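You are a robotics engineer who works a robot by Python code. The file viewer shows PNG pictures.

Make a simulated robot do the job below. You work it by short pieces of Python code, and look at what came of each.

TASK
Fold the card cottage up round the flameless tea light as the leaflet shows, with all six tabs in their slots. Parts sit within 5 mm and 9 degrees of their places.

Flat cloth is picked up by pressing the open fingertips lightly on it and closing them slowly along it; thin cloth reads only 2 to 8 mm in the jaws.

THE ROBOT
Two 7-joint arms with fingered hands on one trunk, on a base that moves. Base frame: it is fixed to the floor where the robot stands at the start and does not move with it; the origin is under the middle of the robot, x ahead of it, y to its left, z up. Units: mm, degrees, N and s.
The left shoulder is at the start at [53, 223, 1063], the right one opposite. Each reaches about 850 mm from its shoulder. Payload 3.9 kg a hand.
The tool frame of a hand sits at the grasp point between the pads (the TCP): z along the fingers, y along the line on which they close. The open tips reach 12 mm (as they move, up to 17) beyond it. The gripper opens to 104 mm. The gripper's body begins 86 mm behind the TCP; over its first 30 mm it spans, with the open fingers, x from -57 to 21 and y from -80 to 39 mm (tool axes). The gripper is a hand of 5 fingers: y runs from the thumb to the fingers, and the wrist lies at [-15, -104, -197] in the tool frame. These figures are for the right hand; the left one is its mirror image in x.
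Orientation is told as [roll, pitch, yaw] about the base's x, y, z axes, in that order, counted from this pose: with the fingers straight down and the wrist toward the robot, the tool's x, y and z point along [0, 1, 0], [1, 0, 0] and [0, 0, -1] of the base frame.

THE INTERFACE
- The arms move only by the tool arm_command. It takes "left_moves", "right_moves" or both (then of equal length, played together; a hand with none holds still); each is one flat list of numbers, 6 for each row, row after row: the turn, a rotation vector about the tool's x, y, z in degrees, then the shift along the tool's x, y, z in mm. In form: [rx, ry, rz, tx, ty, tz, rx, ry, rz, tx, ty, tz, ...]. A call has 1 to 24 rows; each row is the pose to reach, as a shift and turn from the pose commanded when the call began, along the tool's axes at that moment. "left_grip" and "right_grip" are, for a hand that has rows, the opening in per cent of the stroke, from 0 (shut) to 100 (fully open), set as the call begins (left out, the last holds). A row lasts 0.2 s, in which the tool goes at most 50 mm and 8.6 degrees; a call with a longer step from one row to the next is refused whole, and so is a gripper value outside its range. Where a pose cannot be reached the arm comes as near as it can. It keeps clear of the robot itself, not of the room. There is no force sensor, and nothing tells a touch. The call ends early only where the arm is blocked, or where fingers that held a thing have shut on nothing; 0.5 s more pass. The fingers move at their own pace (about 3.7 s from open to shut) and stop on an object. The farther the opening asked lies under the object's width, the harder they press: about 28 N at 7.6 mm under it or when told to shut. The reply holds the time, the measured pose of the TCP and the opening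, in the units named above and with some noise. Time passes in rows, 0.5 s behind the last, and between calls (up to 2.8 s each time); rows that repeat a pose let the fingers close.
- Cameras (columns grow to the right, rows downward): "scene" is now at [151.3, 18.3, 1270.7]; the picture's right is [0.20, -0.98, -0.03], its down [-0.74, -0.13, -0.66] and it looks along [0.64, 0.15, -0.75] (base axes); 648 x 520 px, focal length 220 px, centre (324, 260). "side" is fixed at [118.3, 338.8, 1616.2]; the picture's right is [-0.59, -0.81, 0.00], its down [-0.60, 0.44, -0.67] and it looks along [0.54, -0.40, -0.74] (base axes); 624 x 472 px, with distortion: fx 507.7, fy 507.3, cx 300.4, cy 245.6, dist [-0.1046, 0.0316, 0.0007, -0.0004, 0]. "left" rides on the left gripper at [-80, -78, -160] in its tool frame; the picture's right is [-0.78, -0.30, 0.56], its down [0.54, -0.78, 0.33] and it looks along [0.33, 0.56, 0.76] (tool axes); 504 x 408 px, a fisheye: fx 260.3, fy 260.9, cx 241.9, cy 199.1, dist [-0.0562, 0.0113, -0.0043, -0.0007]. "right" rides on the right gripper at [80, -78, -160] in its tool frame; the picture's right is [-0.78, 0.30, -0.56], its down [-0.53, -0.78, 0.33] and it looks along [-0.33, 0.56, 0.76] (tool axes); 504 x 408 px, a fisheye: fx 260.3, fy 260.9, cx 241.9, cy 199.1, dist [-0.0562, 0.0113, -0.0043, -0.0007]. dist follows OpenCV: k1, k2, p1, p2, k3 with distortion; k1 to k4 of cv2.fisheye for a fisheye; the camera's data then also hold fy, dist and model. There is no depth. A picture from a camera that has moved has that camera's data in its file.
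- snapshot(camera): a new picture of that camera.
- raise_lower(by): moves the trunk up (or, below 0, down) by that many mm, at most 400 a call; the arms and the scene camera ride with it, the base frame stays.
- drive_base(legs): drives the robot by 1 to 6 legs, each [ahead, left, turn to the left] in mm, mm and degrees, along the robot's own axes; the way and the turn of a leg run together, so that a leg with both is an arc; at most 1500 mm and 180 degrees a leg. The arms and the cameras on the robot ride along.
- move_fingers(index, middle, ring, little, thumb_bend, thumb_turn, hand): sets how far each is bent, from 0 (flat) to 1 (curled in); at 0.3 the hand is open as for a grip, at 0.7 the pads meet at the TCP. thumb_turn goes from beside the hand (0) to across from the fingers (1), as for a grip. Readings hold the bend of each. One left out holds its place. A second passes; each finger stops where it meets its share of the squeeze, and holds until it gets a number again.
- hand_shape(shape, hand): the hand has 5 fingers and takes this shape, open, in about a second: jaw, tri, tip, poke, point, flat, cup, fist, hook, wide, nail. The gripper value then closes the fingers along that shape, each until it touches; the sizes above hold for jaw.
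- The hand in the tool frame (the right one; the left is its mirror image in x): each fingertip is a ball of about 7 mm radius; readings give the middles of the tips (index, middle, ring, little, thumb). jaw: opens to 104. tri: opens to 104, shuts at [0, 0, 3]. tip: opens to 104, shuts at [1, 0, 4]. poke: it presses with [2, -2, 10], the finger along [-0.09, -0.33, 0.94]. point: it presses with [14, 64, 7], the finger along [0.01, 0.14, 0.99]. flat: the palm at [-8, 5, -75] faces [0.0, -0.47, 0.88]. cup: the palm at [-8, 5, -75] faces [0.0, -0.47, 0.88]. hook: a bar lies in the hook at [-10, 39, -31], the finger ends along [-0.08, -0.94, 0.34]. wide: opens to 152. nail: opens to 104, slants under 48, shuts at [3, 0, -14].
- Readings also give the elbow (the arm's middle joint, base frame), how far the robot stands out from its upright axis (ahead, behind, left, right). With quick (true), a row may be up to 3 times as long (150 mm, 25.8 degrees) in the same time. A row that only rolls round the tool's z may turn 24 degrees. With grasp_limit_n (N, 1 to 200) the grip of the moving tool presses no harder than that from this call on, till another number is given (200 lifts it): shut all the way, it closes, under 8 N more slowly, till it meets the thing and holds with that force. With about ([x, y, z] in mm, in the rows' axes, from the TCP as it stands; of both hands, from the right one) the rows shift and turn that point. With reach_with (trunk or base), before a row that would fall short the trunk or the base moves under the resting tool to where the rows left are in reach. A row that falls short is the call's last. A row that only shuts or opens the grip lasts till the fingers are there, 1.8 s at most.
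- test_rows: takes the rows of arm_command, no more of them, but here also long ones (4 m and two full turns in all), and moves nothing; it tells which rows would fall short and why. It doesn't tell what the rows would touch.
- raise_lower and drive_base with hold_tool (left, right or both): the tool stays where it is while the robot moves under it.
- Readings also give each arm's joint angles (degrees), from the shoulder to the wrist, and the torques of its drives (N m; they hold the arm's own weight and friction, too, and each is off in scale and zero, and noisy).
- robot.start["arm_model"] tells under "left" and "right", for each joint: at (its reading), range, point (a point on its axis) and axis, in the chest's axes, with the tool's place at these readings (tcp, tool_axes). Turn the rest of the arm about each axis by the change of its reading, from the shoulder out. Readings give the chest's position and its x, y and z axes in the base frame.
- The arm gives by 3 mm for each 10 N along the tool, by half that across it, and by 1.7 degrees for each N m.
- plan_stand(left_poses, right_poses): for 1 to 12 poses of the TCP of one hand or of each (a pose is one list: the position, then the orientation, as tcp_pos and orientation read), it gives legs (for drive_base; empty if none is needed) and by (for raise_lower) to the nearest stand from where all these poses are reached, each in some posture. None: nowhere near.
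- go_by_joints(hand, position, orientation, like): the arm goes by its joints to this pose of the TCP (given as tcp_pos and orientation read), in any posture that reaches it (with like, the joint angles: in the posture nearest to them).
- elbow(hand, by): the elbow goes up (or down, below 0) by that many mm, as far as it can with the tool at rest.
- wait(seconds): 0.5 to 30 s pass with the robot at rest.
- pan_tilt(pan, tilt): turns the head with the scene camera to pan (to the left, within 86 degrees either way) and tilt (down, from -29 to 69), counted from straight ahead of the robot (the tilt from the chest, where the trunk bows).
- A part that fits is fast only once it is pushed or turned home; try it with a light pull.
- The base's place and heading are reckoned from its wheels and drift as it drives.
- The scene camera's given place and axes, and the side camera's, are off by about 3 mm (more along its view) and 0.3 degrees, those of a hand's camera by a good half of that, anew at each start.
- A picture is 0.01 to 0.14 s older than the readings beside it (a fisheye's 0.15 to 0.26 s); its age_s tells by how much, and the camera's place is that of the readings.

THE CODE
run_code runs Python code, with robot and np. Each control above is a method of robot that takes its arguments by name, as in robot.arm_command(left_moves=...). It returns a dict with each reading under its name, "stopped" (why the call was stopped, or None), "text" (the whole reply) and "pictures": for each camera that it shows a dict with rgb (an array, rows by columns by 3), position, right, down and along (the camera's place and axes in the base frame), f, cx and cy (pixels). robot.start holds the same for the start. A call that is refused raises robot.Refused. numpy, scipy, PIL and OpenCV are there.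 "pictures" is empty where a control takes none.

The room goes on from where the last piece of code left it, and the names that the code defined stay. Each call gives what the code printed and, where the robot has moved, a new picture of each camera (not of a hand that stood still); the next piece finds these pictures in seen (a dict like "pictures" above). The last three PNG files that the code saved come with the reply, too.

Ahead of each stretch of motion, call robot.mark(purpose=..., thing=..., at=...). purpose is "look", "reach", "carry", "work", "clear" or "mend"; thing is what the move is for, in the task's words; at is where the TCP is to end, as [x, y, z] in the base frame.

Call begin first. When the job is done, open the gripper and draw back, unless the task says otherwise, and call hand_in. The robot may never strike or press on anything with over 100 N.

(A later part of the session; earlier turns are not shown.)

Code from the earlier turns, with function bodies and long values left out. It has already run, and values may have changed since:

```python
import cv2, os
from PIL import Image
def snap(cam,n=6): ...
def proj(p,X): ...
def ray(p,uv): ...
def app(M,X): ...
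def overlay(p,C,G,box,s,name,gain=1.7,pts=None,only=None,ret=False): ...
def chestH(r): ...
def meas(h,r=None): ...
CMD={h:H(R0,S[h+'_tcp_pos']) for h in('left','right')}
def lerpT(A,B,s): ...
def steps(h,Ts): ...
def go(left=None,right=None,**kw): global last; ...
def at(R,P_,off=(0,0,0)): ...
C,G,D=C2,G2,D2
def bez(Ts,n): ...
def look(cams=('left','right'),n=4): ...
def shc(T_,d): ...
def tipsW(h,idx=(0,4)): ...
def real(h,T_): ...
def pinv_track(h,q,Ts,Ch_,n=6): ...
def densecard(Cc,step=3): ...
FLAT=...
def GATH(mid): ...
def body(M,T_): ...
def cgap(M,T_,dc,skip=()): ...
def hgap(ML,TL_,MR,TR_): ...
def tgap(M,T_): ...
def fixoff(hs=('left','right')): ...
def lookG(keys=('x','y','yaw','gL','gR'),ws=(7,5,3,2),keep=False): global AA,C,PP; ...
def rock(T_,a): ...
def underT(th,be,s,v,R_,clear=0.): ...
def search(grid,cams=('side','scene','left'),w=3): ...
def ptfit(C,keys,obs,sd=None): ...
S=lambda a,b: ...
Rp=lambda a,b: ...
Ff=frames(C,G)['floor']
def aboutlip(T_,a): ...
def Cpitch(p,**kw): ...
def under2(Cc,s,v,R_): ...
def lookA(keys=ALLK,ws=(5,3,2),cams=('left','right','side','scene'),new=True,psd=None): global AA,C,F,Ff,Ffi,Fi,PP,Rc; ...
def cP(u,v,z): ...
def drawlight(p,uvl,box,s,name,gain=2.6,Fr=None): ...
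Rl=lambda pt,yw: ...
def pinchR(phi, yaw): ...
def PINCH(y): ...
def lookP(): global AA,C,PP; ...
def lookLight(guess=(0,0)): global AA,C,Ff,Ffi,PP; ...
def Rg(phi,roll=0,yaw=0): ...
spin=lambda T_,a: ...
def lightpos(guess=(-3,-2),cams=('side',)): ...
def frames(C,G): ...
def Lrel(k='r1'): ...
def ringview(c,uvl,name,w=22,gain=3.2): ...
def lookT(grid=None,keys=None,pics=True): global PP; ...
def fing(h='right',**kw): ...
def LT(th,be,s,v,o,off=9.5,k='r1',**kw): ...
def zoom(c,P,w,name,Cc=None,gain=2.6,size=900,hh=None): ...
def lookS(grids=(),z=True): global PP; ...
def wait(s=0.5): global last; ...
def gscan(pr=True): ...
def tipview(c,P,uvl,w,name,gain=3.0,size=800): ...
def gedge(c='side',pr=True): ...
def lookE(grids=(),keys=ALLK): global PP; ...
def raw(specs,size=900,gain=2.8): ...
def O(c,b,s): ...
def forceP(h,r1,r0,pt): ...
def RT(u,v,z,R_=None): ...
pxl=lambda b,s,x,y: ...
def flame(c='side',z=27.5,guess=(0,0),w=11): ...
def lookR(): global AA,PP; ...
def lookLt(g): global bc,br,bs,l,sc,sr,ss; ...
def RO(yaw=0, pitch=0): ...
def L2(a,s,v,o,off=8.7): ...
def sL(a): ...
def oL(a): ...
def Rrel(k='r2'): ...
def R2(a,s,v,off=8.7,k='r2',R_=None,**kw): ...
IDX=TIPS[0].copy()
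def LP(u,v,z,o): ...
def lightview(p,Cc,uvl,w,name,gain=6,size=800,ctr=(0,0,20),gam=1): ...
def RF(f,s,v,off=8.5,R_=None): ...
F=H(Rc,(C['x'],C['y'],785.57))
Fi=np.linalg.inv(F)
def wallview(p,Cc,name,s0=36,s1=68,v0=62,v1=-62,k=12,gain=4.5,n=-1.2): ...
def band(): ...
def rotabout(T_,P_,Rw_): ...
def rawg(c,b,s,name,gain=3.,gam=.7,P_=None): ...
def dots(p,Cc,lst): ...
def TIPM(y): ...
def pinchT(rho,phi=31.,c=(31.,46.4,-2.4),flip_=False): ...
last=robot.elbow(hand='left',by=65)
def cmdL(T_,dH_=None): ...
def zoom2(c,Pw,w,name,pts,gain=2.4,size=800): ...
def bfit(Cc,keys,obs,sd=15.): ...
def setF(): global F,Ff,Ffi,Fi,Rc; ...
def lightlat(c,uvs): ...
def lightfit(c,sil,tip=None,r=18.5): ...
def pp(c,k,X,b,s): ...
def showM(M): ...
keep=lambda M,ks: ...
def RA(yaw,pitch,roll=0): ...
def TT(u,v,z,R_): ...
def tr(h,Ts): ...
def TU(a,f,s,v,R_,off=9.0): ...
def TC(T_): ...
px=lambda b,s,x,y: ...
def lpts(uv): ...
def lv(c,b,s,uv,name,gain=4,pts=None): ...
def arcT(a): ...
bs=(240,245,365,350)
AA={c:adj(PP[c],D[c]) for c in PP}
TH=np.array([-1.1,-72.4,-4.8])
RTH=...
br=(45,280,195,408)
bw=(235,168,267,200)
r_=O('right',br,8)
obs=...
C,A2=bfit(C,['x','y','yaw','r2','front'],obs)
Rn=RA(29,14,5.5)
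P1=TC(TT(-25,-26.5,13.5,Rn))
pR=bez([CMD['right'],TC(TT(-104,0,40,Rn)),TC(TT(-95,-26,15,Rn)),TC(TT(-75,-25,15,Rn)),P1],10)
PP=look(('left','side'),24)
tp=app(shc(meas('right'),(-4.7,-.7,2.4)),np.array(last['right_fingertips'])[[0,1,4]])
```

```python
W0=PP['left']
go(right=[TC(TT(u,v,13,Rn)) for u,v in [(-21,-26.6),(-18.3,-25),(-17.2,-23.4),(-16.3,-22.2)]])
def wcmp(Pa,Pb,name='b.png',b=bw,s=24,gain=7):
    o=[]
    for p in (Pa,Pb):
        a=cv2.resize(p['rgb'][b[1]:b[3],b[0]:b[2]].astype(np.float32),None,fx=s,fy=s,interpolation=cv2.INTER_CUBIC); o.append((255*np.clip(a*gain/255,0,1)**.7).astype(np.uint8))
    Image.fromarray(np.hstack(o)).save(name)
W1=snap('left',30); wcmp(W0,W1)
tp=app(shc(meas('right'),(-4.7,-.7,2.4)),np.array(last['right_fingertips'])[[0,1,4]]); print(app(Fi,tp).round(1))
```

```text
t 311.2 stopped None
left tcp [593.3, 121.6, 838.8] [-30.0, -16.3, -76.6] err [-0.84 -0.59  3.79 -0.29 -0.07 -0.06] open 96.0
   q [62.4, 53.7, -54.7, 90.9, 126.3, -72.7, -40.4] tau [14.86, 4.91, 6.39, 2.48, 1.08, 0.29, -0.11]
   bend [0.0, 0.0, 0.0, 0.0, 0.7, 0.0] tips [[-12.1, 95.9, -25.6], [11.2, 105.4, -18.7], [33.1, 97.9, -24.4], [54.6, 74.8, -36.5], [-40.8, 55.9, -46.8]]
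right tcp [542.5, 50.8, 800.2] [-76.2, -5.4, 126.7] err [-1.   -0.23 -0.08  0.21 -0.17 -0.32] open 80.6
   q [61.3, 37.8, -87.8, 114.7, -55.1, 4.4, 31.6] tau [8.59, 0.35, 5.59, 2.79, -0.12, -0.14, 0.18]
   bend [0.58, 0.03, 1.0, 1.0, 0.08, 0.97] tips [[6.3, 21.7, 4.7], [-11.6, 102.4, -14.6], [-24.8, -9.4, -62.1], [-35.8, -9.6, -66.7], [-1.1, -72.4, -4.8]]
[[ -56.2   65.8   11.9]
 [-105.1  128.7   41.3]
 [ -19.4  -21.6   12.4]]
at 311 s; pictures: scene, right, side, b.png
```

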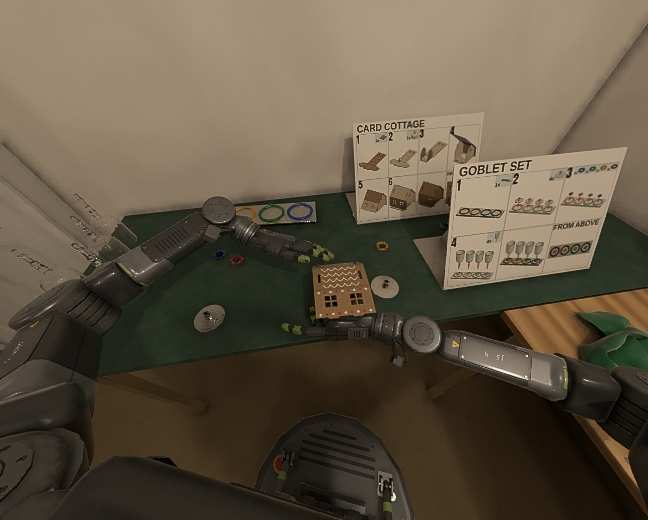

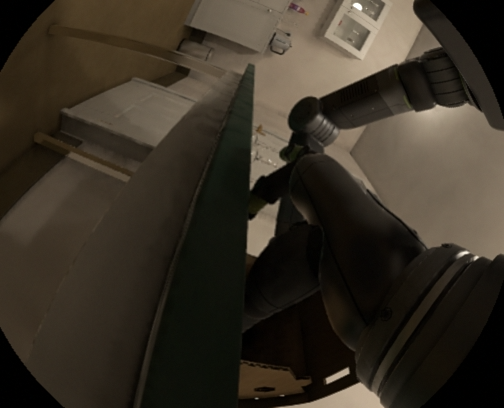

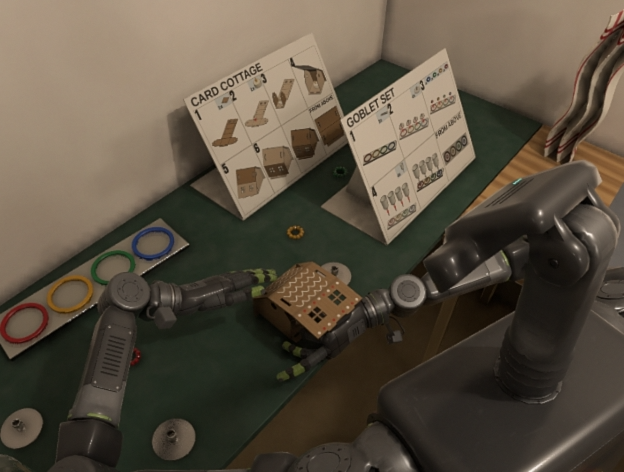

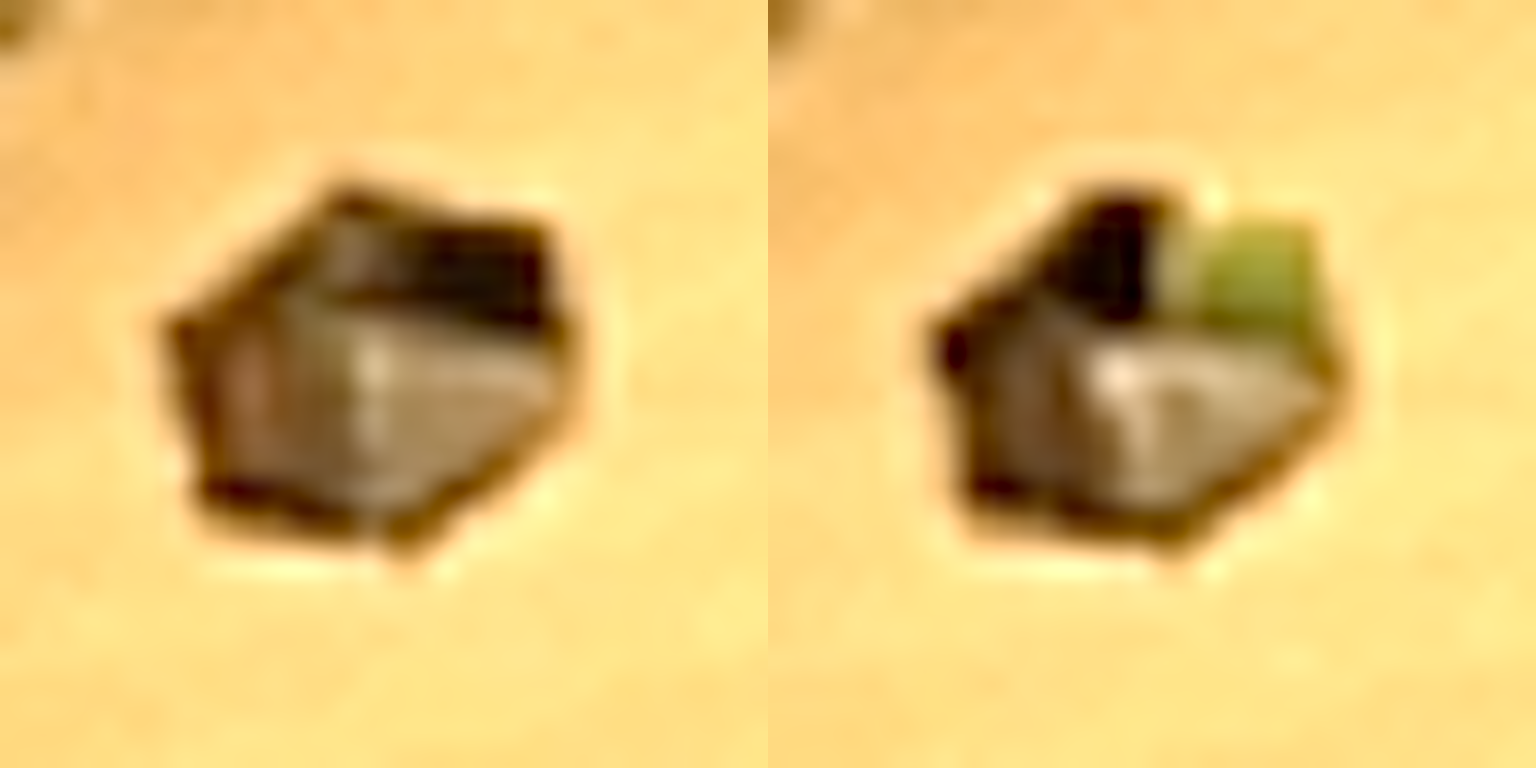

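```python
base=CMD['right'].copy()
go(right=[shc(base,(.7,1.2,0.2)),shc(base,(1.3,2.3,.3))])
W2=snap('left',30); wcmp(W0,W2)
tp=app(shc(meas('right'),(-4.7,-.7,2.4)),np.array(last['right_fingertips'])[[0,1,4]]); print(app(Fi,tp).round(1))
for uv in [(-2.7,-3.7),(0,0)]: print(uv,((proj(AA['left'],app(Ff,[[uv[0]-5,uv[1],26],[uv[0]-8,uv[1]-16.6,18.2]]))-bw[:2]+.5)*24).round(0))
```

```text
t 311.9 stopped None
left tcp [593.3, 121.7, 838.7] [-30.0, -16.3, -76.6] err [-0.84 -0.49  3.69 -0.29 -0.07 -0.06] open 96.0
   q [62.4, 53.7, -54.7, 90.9, 126.3, -72.7, -40.4] tau [14.94, 5.1, 6.45, 2.41, 1.07, 0.32, -0.12]
   bend [0.0, 0.0, 0.0, 0.0, 0.7, 0.0] tips [[-12.1, 95.9, -25.6], [11.2, 105.4, -18.7], [33.1, 97.9, -24.4], [54.6, 74.8, -36.5], [-40.8, 55.9, -46.8]]
right tcp [544.2, 51.2, 801.8] [-76.2, -5.4, 126.7] err [-0.21 -2.31  1.22  0.21 -0.17 -0.32] open 80.6
   q [61.6, 37.5, -88.0, 114.4, -55.0, 4.2, 31.7] tau [8.46, -0.09, 5.32, 3.0, -0.15, -0.16, 0.17]
   bend [0.58, 0.03, 1.0, 1.0, 0.08, 0.97] tips [[6.3, 21.7, 4.7], [-11.6, 102.4, -14.6], [-24.8, -9.4, -62.1], [-35.8, -9.6, -66.7], [-1.1, -72.4, -4.8]]
[[ -54.5   65.9   13.5]
 [-103.3  128.8   42.9]
 [ -17.6  -21.5   14. ]]
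(-2.7, -3.7) [[441. 421.]
 [447. 340.]]
(0, 0) [[403. 480.]
 [411. 396.]]
at 312 s; pictures: scene, side, b.png
```

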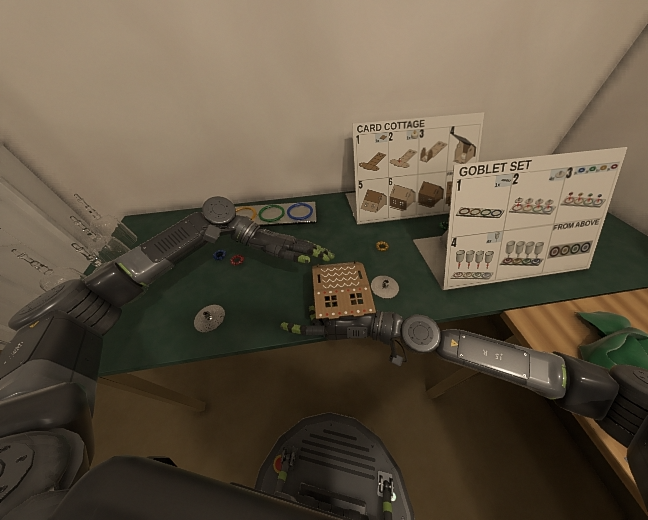

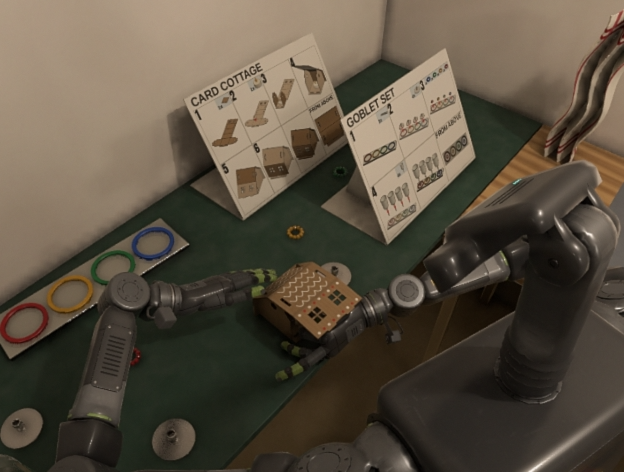

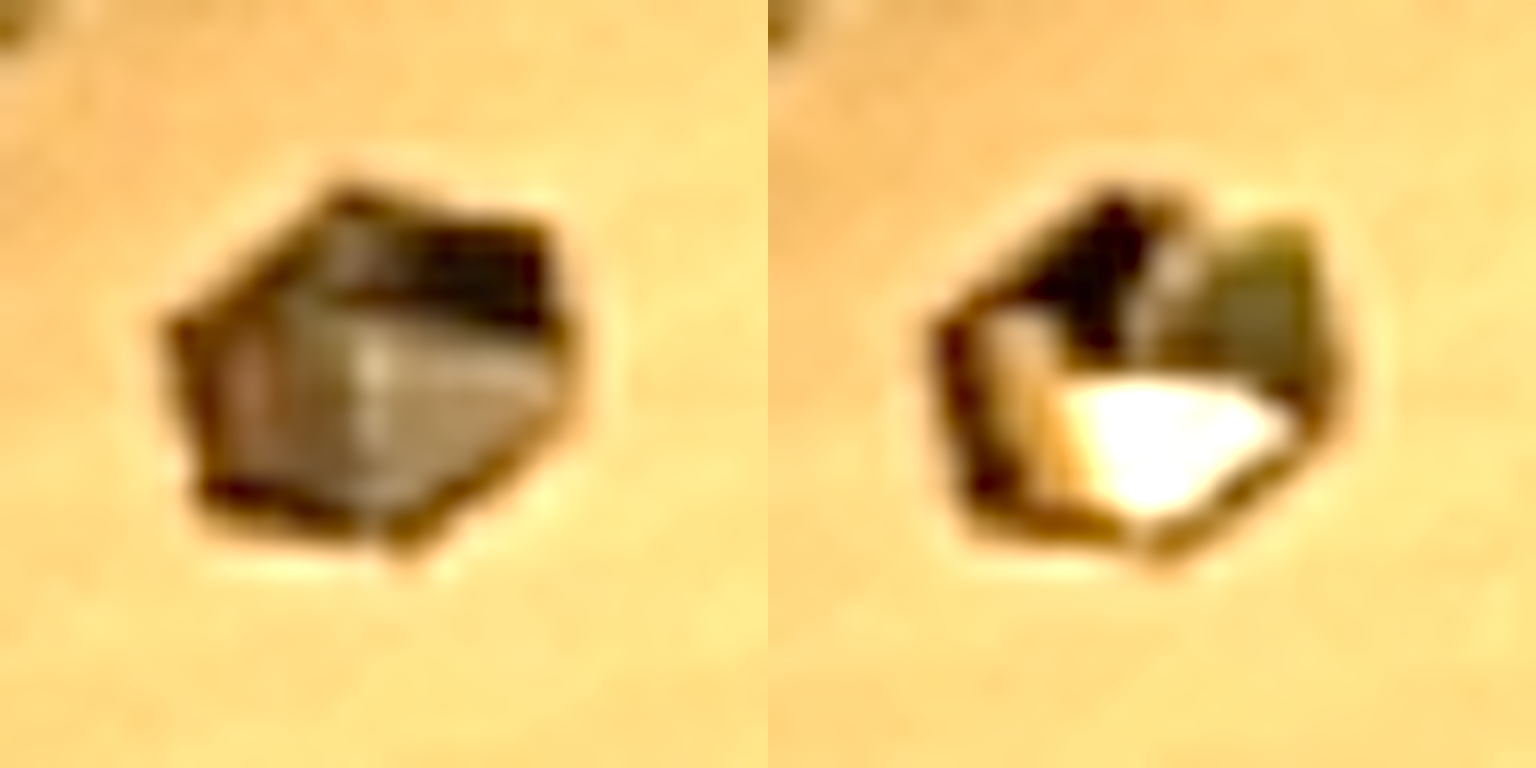

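```python
TI=np.array([6.3,21.7,4.7]); IOFF=np.array([-4.,-1,2.6])
def IT(u,v,z,R_): return at(R_,app(F,np.array([u,v,z])-IOFF),TI)
def IW(a,f,s,v,R_,off=8.7): return IT(*app(Fi,app(frames(dict(C,r2=a,front=f),G)['front'],[s,v,-off])),R_)
dc=densecard(C); base=CMD['right'].copy()
Ra=RA(20,16,3)
p1=[shc(base,(-3,-2.5,0)),shc(base,(-12,-3,1)),shc(base,(-30,-3,2)),shc(base,(-52,-7,4)),shc(base,(-72,-20,8))]
p2=[IT(-142,25,40,RA(28,14,5)),IT(-144,17,72,RA(26,14,4)),IT(-141,16,105,RA(24,15,4)),IT(-130,16,127,RA(22,15,3)),IT(-110,17,132,RA(21,16,3)),IT(-94,18,128,Ra),IW(39.8,11.9,26,18,Ra,off=14)]
pR=p1+p2
qs=pinv_track('right',last['right_joint angles'],pR,chestH(last))
prev=base
for T_,q in zip(pR,qs):
    Tr=shc(T_,IOFF); Tm=shc(lerpT(prev,T_,.5),IOFF); prev=T_
    print(app(Fi@Tr,TI).round(0),app(Fi@Tr,TH).round(0),cgap(RTH,Tm,dc),cgap(RTH,Tr,dc),tgap(RTH,Tr),q.round(0))
print(tr('right',pR),steps('right',pR))
oL=(-26,-16,-88); Lb=LT(90,44.8,32,22,oL,off=10.5)
print(cgap(FLAT,real('left',Lb),dc,skip=('idx0',)),app(Fi@real('left',Lb),[-80,-78,-160]).round(0),tgap(FLAT,real('left',Lb)))
print('L now',app(Fi,tipsW('left',(0,))).round(1),app(Fi@real('left',CMD['left']),IDX).round(1))
```

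```text
[-56.  65.  12.] [-19. -22.  13.] (4.3, 'thumb0', 'floor') (4.1, 'thumb0', 'floor') (6, 'idx0', 100, 'thumb0') [ 61.  38. -88. 115. -55.   5.  32.]
[-65.  65.  13.] [-28. -22.  14.] (4.7, 'thumb0', 'floor') (5.1, 'thumb0', 'floor') (7, 'idx0', 101, 'thumb0') [ 62.  39. -89. 116. -55.   3.  32.]
[-83.  65.  14.] [-46. -22.  15.] (5.6, 'thumb0', 'floor') (6.1, 'thumb0', 'floor') (8, 'idx0', 107, 'thumb0') [ 63.  40. -93. 120. -56.  -0.  32.]
[-105.   61.   16.] [-68. -26.  17.] (7.1, 'thumb0', 'floor') (11.6, 'thumb0', 'floor') (10, 'idx0', 115, 'thumb0') [ 64.  43. -95. 124. -56.  -3.  31.]
[-125.   48.   20.] [-88. -39.  21.] (19.7, 'thumb0', 'floor') (26.0, 'lit1', 'front') (14, 'idx0', 118, 'thumb0') [ 62.  47. -95. 128. -57.  -2.  31.]
[-142.   25.   40.] [-106.  -63.   41.] (27.2, 'lit1', 'front') (29.6, 'lit0', 'front') (34, 'thumb0', 119, 'thumb0') [ 65.  53. -96. 133. -56.  -3.  31.]
[-144.   17.   72.] [-111.  -72.   75.] (25.0, 'ring0', 'front') (17.1, 'thumb1', 'front') (68, 'thumb0', 127, 'thumb0') [  79.   55. -107.  139.  -49.  -10.   30.]
[-141.   16.  105.] [-111.  -74.  108.] (6.7, 'thumb0', 'front') (7.5, 'thumb0', 'front') (101, 'thumb0', 142, 'thumb0') [  92.   53. -114.  143.  -39.  -16.   28.]
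[-130.   16.  127.] [-103.  -75.  132.] (9.1, 'idx0', 'front') (16.2, 'idx0', 'front') (120, 'idx0', 151, 'thumb0') [ 101.   51. -116.  144.  -32.  -19.   28.]
[-110.   17.  132.] [-84. -74. 137.] (17.2, 'idx0', 'front') (18.6, 'idx0', 'front') (125, 'idx0', 143, 'thumb0') [ 103.   49. -116.  142.  -28.  -19.   29.]
[-94.  18. 128.] [-70. -74. 133.] (15.7, 'idx0', 'front') (12.8, 'idx0', 'front') (121, 'idx0', 132, 'thumb0') [ 102.   47. -115.  139.  -28.  -19.   30.]
[-89.  18. 121.] [-65. -74. 126.] (9.2, 'idx0', 'front') (5.4, 'idx0', 'front') (114, 'idx0', 125, 'thumb0') [ 101.   47. -114.  138.  -30.  -19.   30.]
right hand would fall short: row 9 (row 9: joint 4 at its end (1 is at the shoulder); short by 8.0 mm and 1.0 degrees; another posture of the arm reaches the last pose; with reach_with the robot looks for a place from which the rows are in reach)
right fingert (12, np.float64(34.7), np.float64(2.2))
(7.8, 'mid0', 'r1') [ 21. 230. 189.] (62, 'lit0', 107, 'palmL0')
L now [[ 22.8  21.3 109.8]] [ 20.6  22.3 108.1]
at 312 s; pictures: scene, side
```

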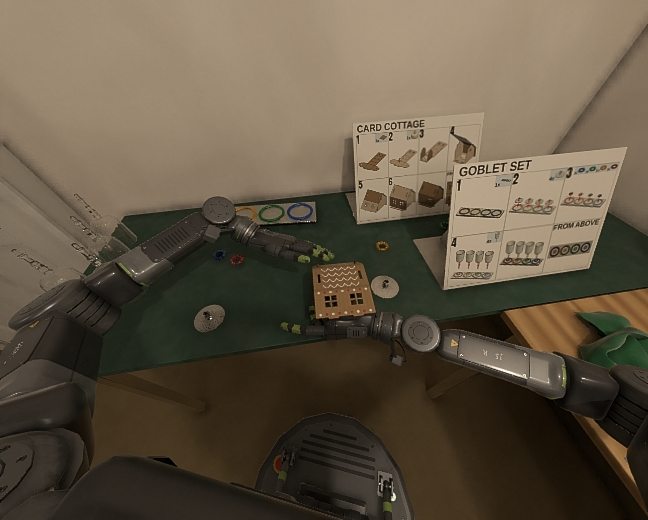

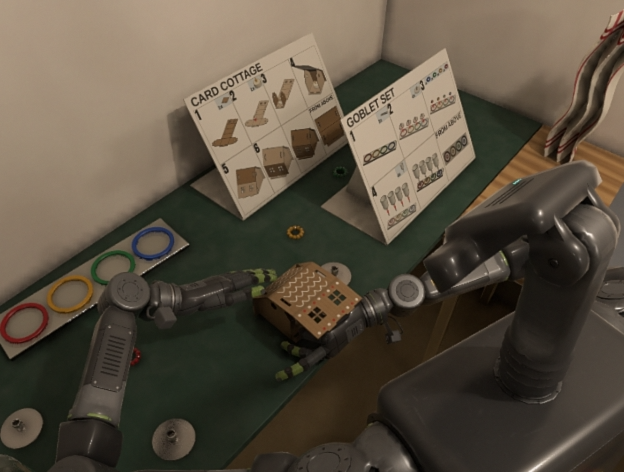

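```python
Ra=RA(21,13,3)
p2=[IT(-142,25,40,RA(29,12,5)),IT(-144,14,72,RA(30,9,4)),IT(-141,12,105,RA(30,7,4)),IT(-130,12,127,RA(29,7,3)),IT(-110,15,131,RA(25,9,3)),IT(-94,17,127,RA(22,12,3)),IW(39.8,11.9,26,18,Ra,off=14)]
pR=p1+p2; prev=base; ok=True
for T_ in pR:
    Tr=shc(T_,IOFF); Tm=shc(lerpT(prev,T_,.5),IOFF); prev=T_
    print(cgap(RTH,Tm,dc)[0],cgap(RTH,Tr,dc)[0],end=' | ')
t_=tr('right',pR); print(t_)
Lb=shc(LT(90,44.8,32,22,oL,off=11.5),(-1,0.5,-1))
pL=[CMD['left']]*5+bez([CMD['left'],shc(Lb,(3,0,10)),Lb],7)
if t_.startswith('every'):
    robot.mark(purpose='reach',thing='front wall of the card cottage',at=pR[-1][:3,3].tolist())
    go(left=pL,right=pR)
    PP=look(('left','right','side','scene'),14)
    rawg('side',bs,9,'a.png',gain=1.8,gam=.75)
    bl=(200,60,400,250); rawg('left',bl,5,'b.png',gain=2.2,gam=.65)
```

```text
4.3 4.1 | 4.7 5.1 | 5.6 6.1 | 7.1 11.6 | 19.7 26.0 | 28.1 30.8 | 25.8 18.4 | 8.3 7.9 | 9.6 16.6 | 16.8 17.7 | 14.8 11.8 | 8.7 5.4 | every row is in reach
right fingertips at the last pose, as now bent (base frame): [[507.0, 18.0, 905.0], [455.0, 79.0, 930.0], [472.0, -40.0, 948.0], [471.0, -42.0, 960.0], [547.0, -69.0, 909.0]]
t 315.8 stopped None
left tcp [605.5, 122.4, 820.8] [-26.3, -16.3, -78.7] err [-1.39 -2.39  4.09 -0.35  0.22 -0.11] open 96.0
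   q [61.9, 52.2, -54.8, 88.3, 123.9, -72.8, -44.8] tau [15.05, 5.15, 6.47, 2.39, 1.08, 0.27, -0.12]
   bend [0.0, 0.0, 0.0, 0.0, 0.7, 0.0] tips [[-12.1, 95.9, -25.6], [11.2, 105.4, -18.7], [33.1, 97.9, -24.4], [54.6, 74.8, -36.5], [-40.8, 55.9, -46.8]]
right tcp [513.6, -2.6, 909.9] [-77.1, -2.8, 119.4] err [-0.53 -0.03 -0.19 -0.05 -0.16 -0.26] open 80.6
   q [98.4, 47.6, -114.0, 137.5, -39.3, -19.0, 34.8] tau [8.93, -0.89, 4.82, 1.5, -0.42, -0.41, 0.12]
   bend [0.58, 0.03, 1.0, 1.0, 0.08, 0.97] tips [[6.3, 21.7, 4.7], [-11.6, 102.4, -14.6], [-24.8, -9.4, -62.1], [-35.8, -9.6, -66.7], [-1.1, -72.4, -4.8]]
at 316 s; pictures: scene, right, left, side, a.png, b.png
```

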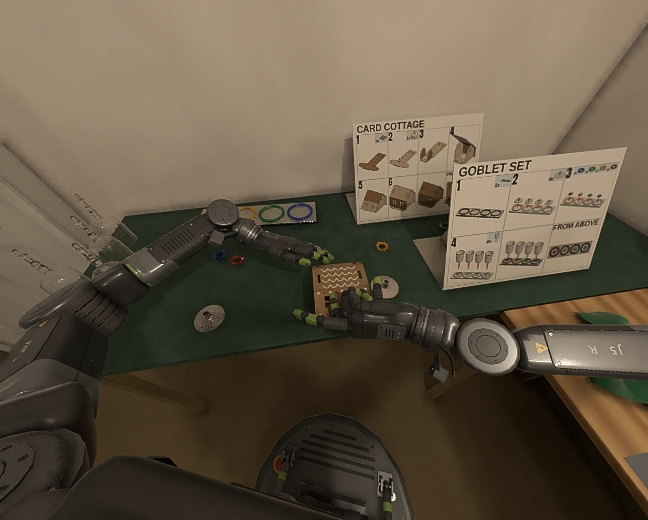

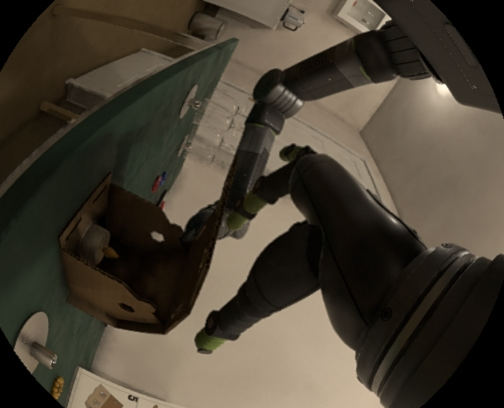

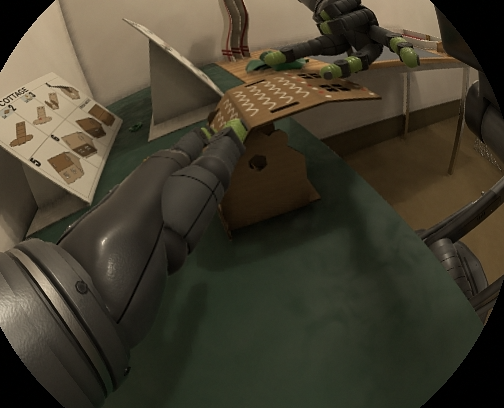

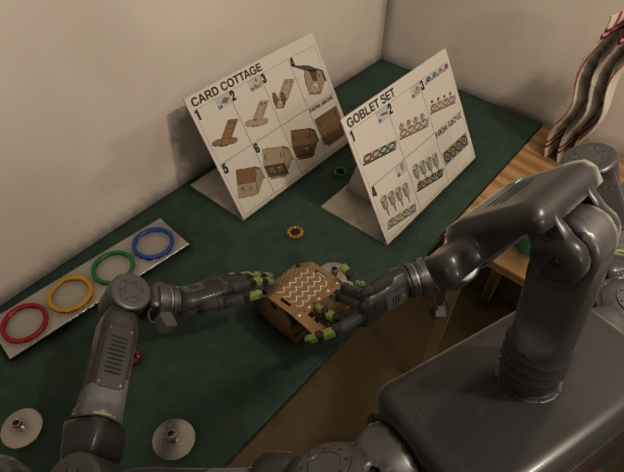

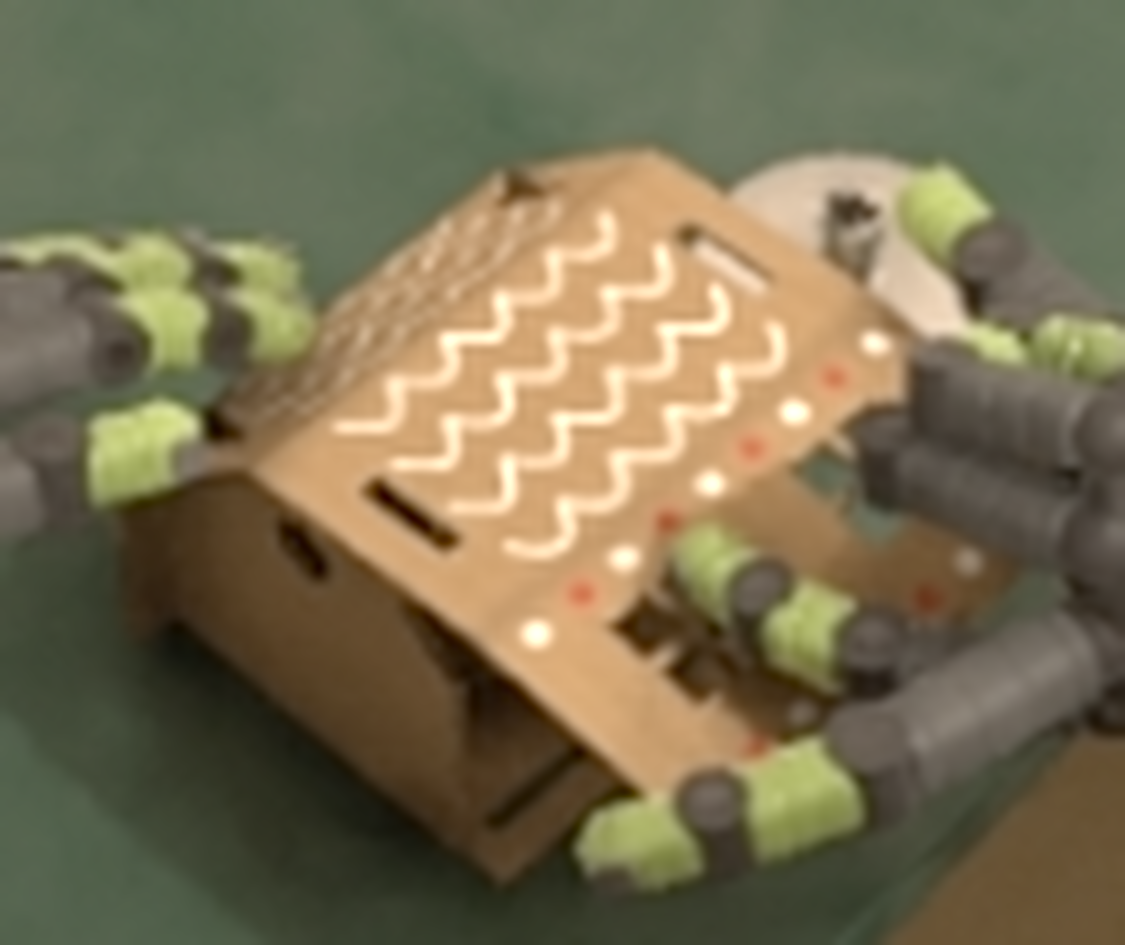

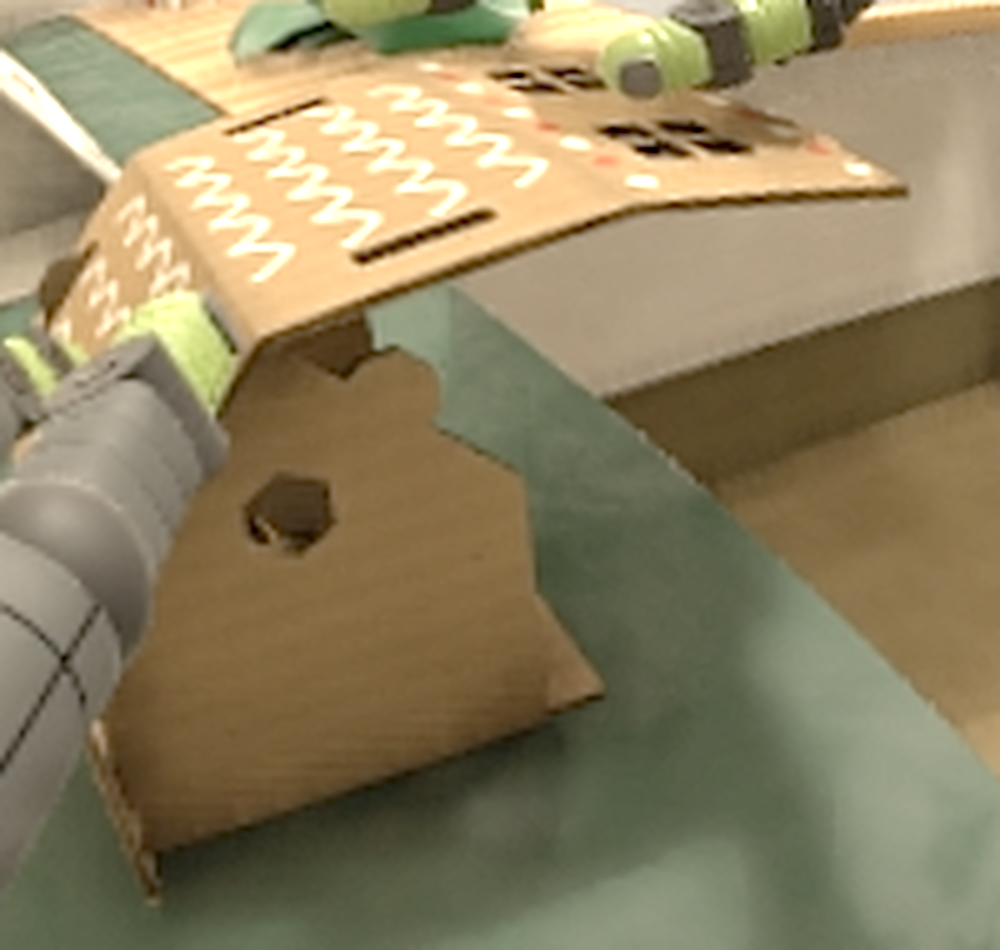

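```python
PP['right']=snap('right',30); PP['left']=snap('left',30)
br=(50,165,230,345); rawg('right',br,6,'a.png',gain=4,gam=.6)
br2=(65,205,135,275); rawg('right',br2,14,'b.png',gain=5,gam=.7)
bw=(242,147,274,179); rawg('left',bw,28,'c.png',gain=6,gam=.7)
```

```text
at 316 s; pictures: a.png, b.png, c.png
```

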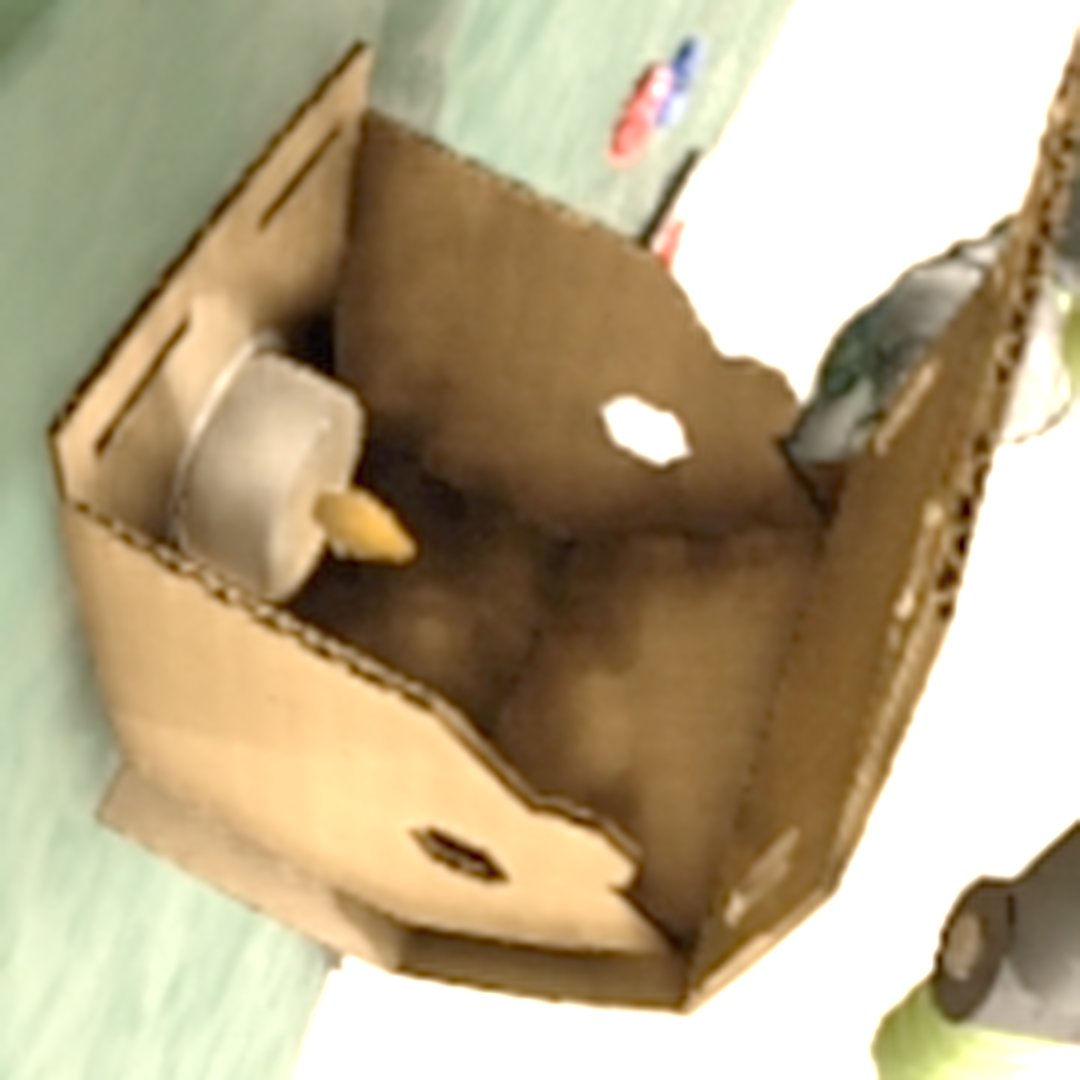

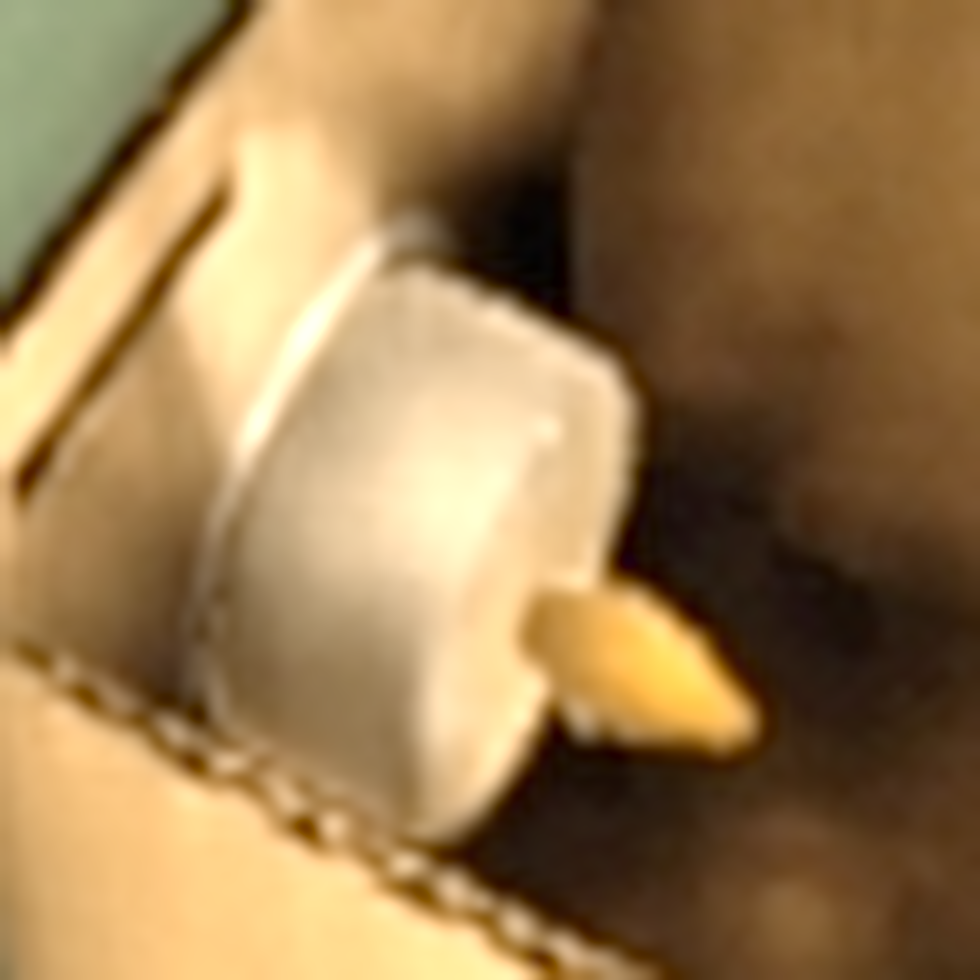

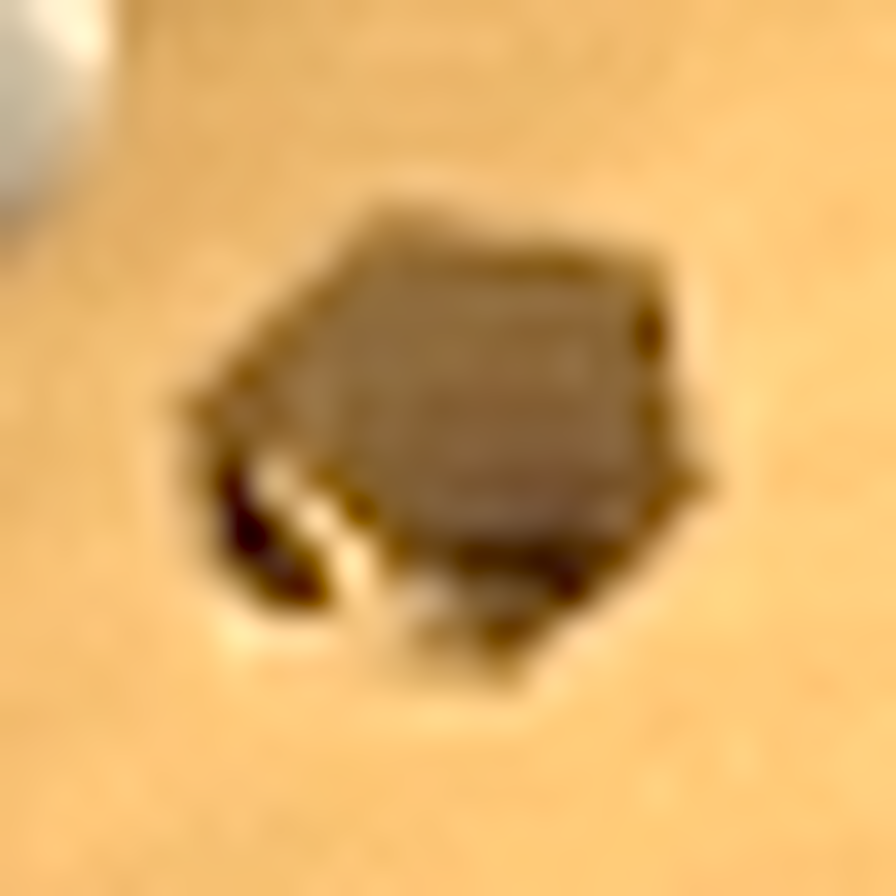

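```python
l_=O('left',bl,5); r_=O('right',br,6)
obs=obs[:14]+[l_('front',(6.7,v,-1.2),x,y) for v,x,y in [(48.3,642,181),(24.2,575,143),(0,518,112),(-24.2,472,87),(-48.3,433,66)]]
obs+=[l_('front',(52.8,48.3,-1.2),858,169),l_('floor',(-56.5,44.2,1.2),606,692),l_('gL',(59,42.6,-1.2),522,478),l_('back',(0,57.5,0),155,905),l_('r2',(0,-57.5,-1.2),131,158),l_('gL',(65.3,0,-1.2),290,513),l_('r2',(0,57.5,-1.2),259,337)]
obs+=[r_('floor',(-56.5,44.2,0),362,42),r_('floor',(-56.5,-44.2,0),52,432),r_('floor',(-42.6,44.2,2.4),368,110),r_('gL',(65.3,0,0),645,430),r_('gR',(65.3,0,-1.2),459,855),r_('gL',(59,42.6,0),656,250),r_('gR',(59,-42.6,0),436,701),r_('back',(0,-57.5,0),98,820),r_('r2',(0,-57.5,0),687,1008),r_('r1',(0,-57.5,0),397,970),r_('front',(0,-57.5,0),832,887)]
C,A2=bfit(C,['x','y','yaw','r2','front'],obs); setF(); AA.update(A2)
lightfit('right',[(px(br2,14,520,308),1)],tip=px(br2,14,762,735)); lightfit('left',[],tip=px(bw,28,265,468))
print('R cam',app(Fi,tipsW('right',(0,1,4))).round(1).tolist(),'cmd',app(Fi@CMD['right'],TI).round(1)); Lrel('r1')
for p in [(262,228),(340,128),(100,450),(190,315)]:
    o_=np.array(AA['right']['position']); d_=np.array(ray(AA['right'],px(br,6,*p))); d_=d_ if d_.ndim==1 else d_[1]
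    print(app(Fi,o_+d_*(786.5-o_[2])/d_[2]).round(1))
for a in (74,78,80,82,84,86,88,90.3):
    from scipy.optimize import brentq
    tip=lambda f:app(Fi,app(frames(dict(C,r2=a,front=f),G)['front'],[61.3,0,0]))
    f1=brentq(lambda f:tip(f)[0]+57.7,10,90); f2=brentq(lambda f:tip(f)[0]+43.7,10,90); print(a,round(f1,1),tip(f1)[2].round(1),round(f2,1),tip(f2)[2].round(1),[app(Fi,app(frames(dict(C,r2=a,front=f2),G)['front'],[s,0,-8.7]))[[0,2]].round(1).tolist() for s in (12,26,45)])
```

```text
{'x': 593.4, 'y': 13.5, 'yaw': 9.5, 'r2': 39.8, 'front': 12.3} [-0.2 -0.2 -0.2 -0.1 -0.2 -0.1 -0.  -0.1 -0.1 -0.  -0.4 -0.1 -0.3 -0.1 -0.2  0.1 -0.1 -0.  -0.1  0.   0.5  0.3  0.1  0.3  0.6 -0.4  0.1  0.6 -0.2  0.  -0.
  0.1  0.1  0.1 -0.4  0.1 -0.9  0.1 -0.2 -0.  -0.  -0.1  1.   0.2  0.1 -1.   0.3 -1.1  0.5  1.5 -0.3 -0.3 -0.2  0.2  0.2 -0.5 -0.7  0.5 -0.2 -1.   0.2 -1.3
  0.9  0.3  0.6 -0.3  0.3 -0.2 -0.7  1.   0.2  1.1 -0.4  0.5]
  n [-0.57  0.82] offset 0.22
  n [-0.51  0.86] offset -1.05
  n [ 0.99 -0.11] offset 0.68
R cam [[-89.8, 18.0, 120.5], [-130.5, 87.8, 146.5], [-65.1, -73.5, 124.8]] cmd [-85.4  19.1 118.4]
L tips in r1 [[33.2, 20.4, -13.4], [11.0, 7.2, -17.0], [-9.1, 13.7, -28.0], [59.2, 67.3, -14.2]]
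[-42.4  12.6   0.9]
[-43.   38.3   0.9]
[-42.5 -35.7   0.9]
[-44.1  -9.5   0.9]
74 58.2 13.0 71.3 13.9 [[-60.9, 60.8], [-58.5, 47.1], [-55.1, 28.4]]
78 52.1 9.4 65.2 9.8 [[-59.2, 57.4], [-57.2, 43.5], [-54.6, 24.7]]
80 49.0 7.7 62.1 7.8 [[-58.3, 55.7], [-56.6, 41.8], [-54.3, 22.9]]
82 45.8 6.1 58.9 5.9 [[-57.3, 54.1], [-55.9, 40.2], [-54.0, 21.2]]
84 42.5 4.6 55.6 4.1 [[-56.2, 52.5], [-55.1, 38.6], [-53.6, 19.6]]
86 39.2 3.1 52.3 2.3 [[-55.1, 51.0], [-54.3, 37.1], [-53.3, 18.1]]
88 35.8 1.8 49.0 0.6 [[-53.9, 49.6], [-53.5, 35.6], [-52.9, 16.6]]
90.3 31.9 0.4 45.1 -1.2 [[-52.5, 48.1], [-52.5, 34.1], [-52.4, 15.1]]
at 316 s; pictures: none, as the robot has not moved
```

```python
IOFF=np.array([-4.,-1,2.2])
arc=[(39.8,13,21,13,9.5),(44,16,20,14,8.7),(51,17,19,15,8.7),(59,17,17.5,17,8.7),(66,17,16,18.5,8.7),(71,17,15,20,8.7),(75,17,14,21,8.7),(78,17,13,22,8.7),(80,18,13,22,8.7)]
pR=[IW(a,f,25-.4*i,18.5,RA(y_,p_,2),off=o_) for i,(a,f,y_,p_,o_) in enumerate(arc)]
for T_,(a,f,*_) in zip(pR,arc): print(app(Fi@shc(T_,IOFF),TI).round(0),cgap(RTH,shc(T_,IOFF),densecard(dict(C,r2=a,front=f)),skip=('idx0',)))
t_=tr('right',pR); print(t_)
l_0=last
pL=bez([CMD['left'],shc(CMD['left'],(0,0,-5))],4)
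if t_.startswith('every'):
    robot.mark(purpose='work',thing='roof of the card cottage',at=pR[-1][:3,3].tolist())
    go(left=pL,right=pR)
    C['r2']=80;C['front']=18
    PP=look(('left','right','side','scene'),14)
    rawg('side',bs,9,'a.png',gain=1.8,gam=.75)
    bl=(200,70,370,250); rawg('left',bl,6,'b.png',gain=2.2,gam=.65)
    br=(135,160,315,340); rawg('right',br,6,'c.png',gain=3,gam=.65)
```

```text
[-88.  19. 116.] (7.0, 'idx1', 'front')
[-88.  19. 108.] (8.4, 'idx1', 'front')
[-88.  19.  97.] (7.7, 'thumb0', 'front')
[-85.  19.  85.] (7.6, 'thumb0', 'front')
[-82.  19.  75.] (7.7, 'thumb0', 'front')
[-79.  19.  68.] (7.8, 'thumb0', 'front')
[-76.  19.  63.] (8.0, 'thumb0', 'front')
[-73.  19.  59.] (8.3, 'thumb0', 'front')
[-71.  19.  57.] (8.0, 'thumb0', 'front')
every row is in reach
right fingertips at the last pose, as now bent (base frame): [[525.0, 22.0, 841.0], [485.0, 91.0, 867.0], [489.0, -28.0, 894.0], [490.0, -29.0, 905.0], [554.0, -69.0, 848.0]]
t 318.1 stopped None
left tcp [605.7, 121.9, 814.1] [-26.4, -16.4, -78.6] err [-1.19 -2.89  2.39 -0.47  0.3  -0.04] open 0.0
   q [61.2, 51.9, -54.8, 87.9, 123.7, -72.4, -45.5] tau [14.6, 5.6, 6.08, 2.56, 1.01, 0.03, -0.19]
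   bend [0.0, 0.0, 0.0, 0.0, 0.7, 0.0] tips [[-11.4, 95.8, -24.9], [11.2, 105.4, -18.7], [33.1, 97.9, -24.4], [54.6, 74.8, -36.5], [-40.8, 55.9, -46.8]]
right tcp [530.3, -1.0, 846.9] [-68.2, -1.8, 111.7] err [ 0.12 -1.46  0.09  0.03 -0.22 -0.1 ] open 80.8
   q [99.3, 38.9, -122.0, 133.5, -29.9, -29.8, 32.8] tau [9.84, -0.7, 5.05, 1.44, -0.53, -0.26, 0.17]
   bend [0.58, 0.03, 1.0, 1.0, 0.08, 0.97] tips [[6.3, 21.7, 4.7], [-11.6, 102.4, -14.6], [-24.8, -9.4, -62.1], [-35.8, -9.6, -66.7], [-1.1, -72.4, -4.8]]
at 318 s; pictures: scene, right, left, side, a.png, b.png, c.png
```

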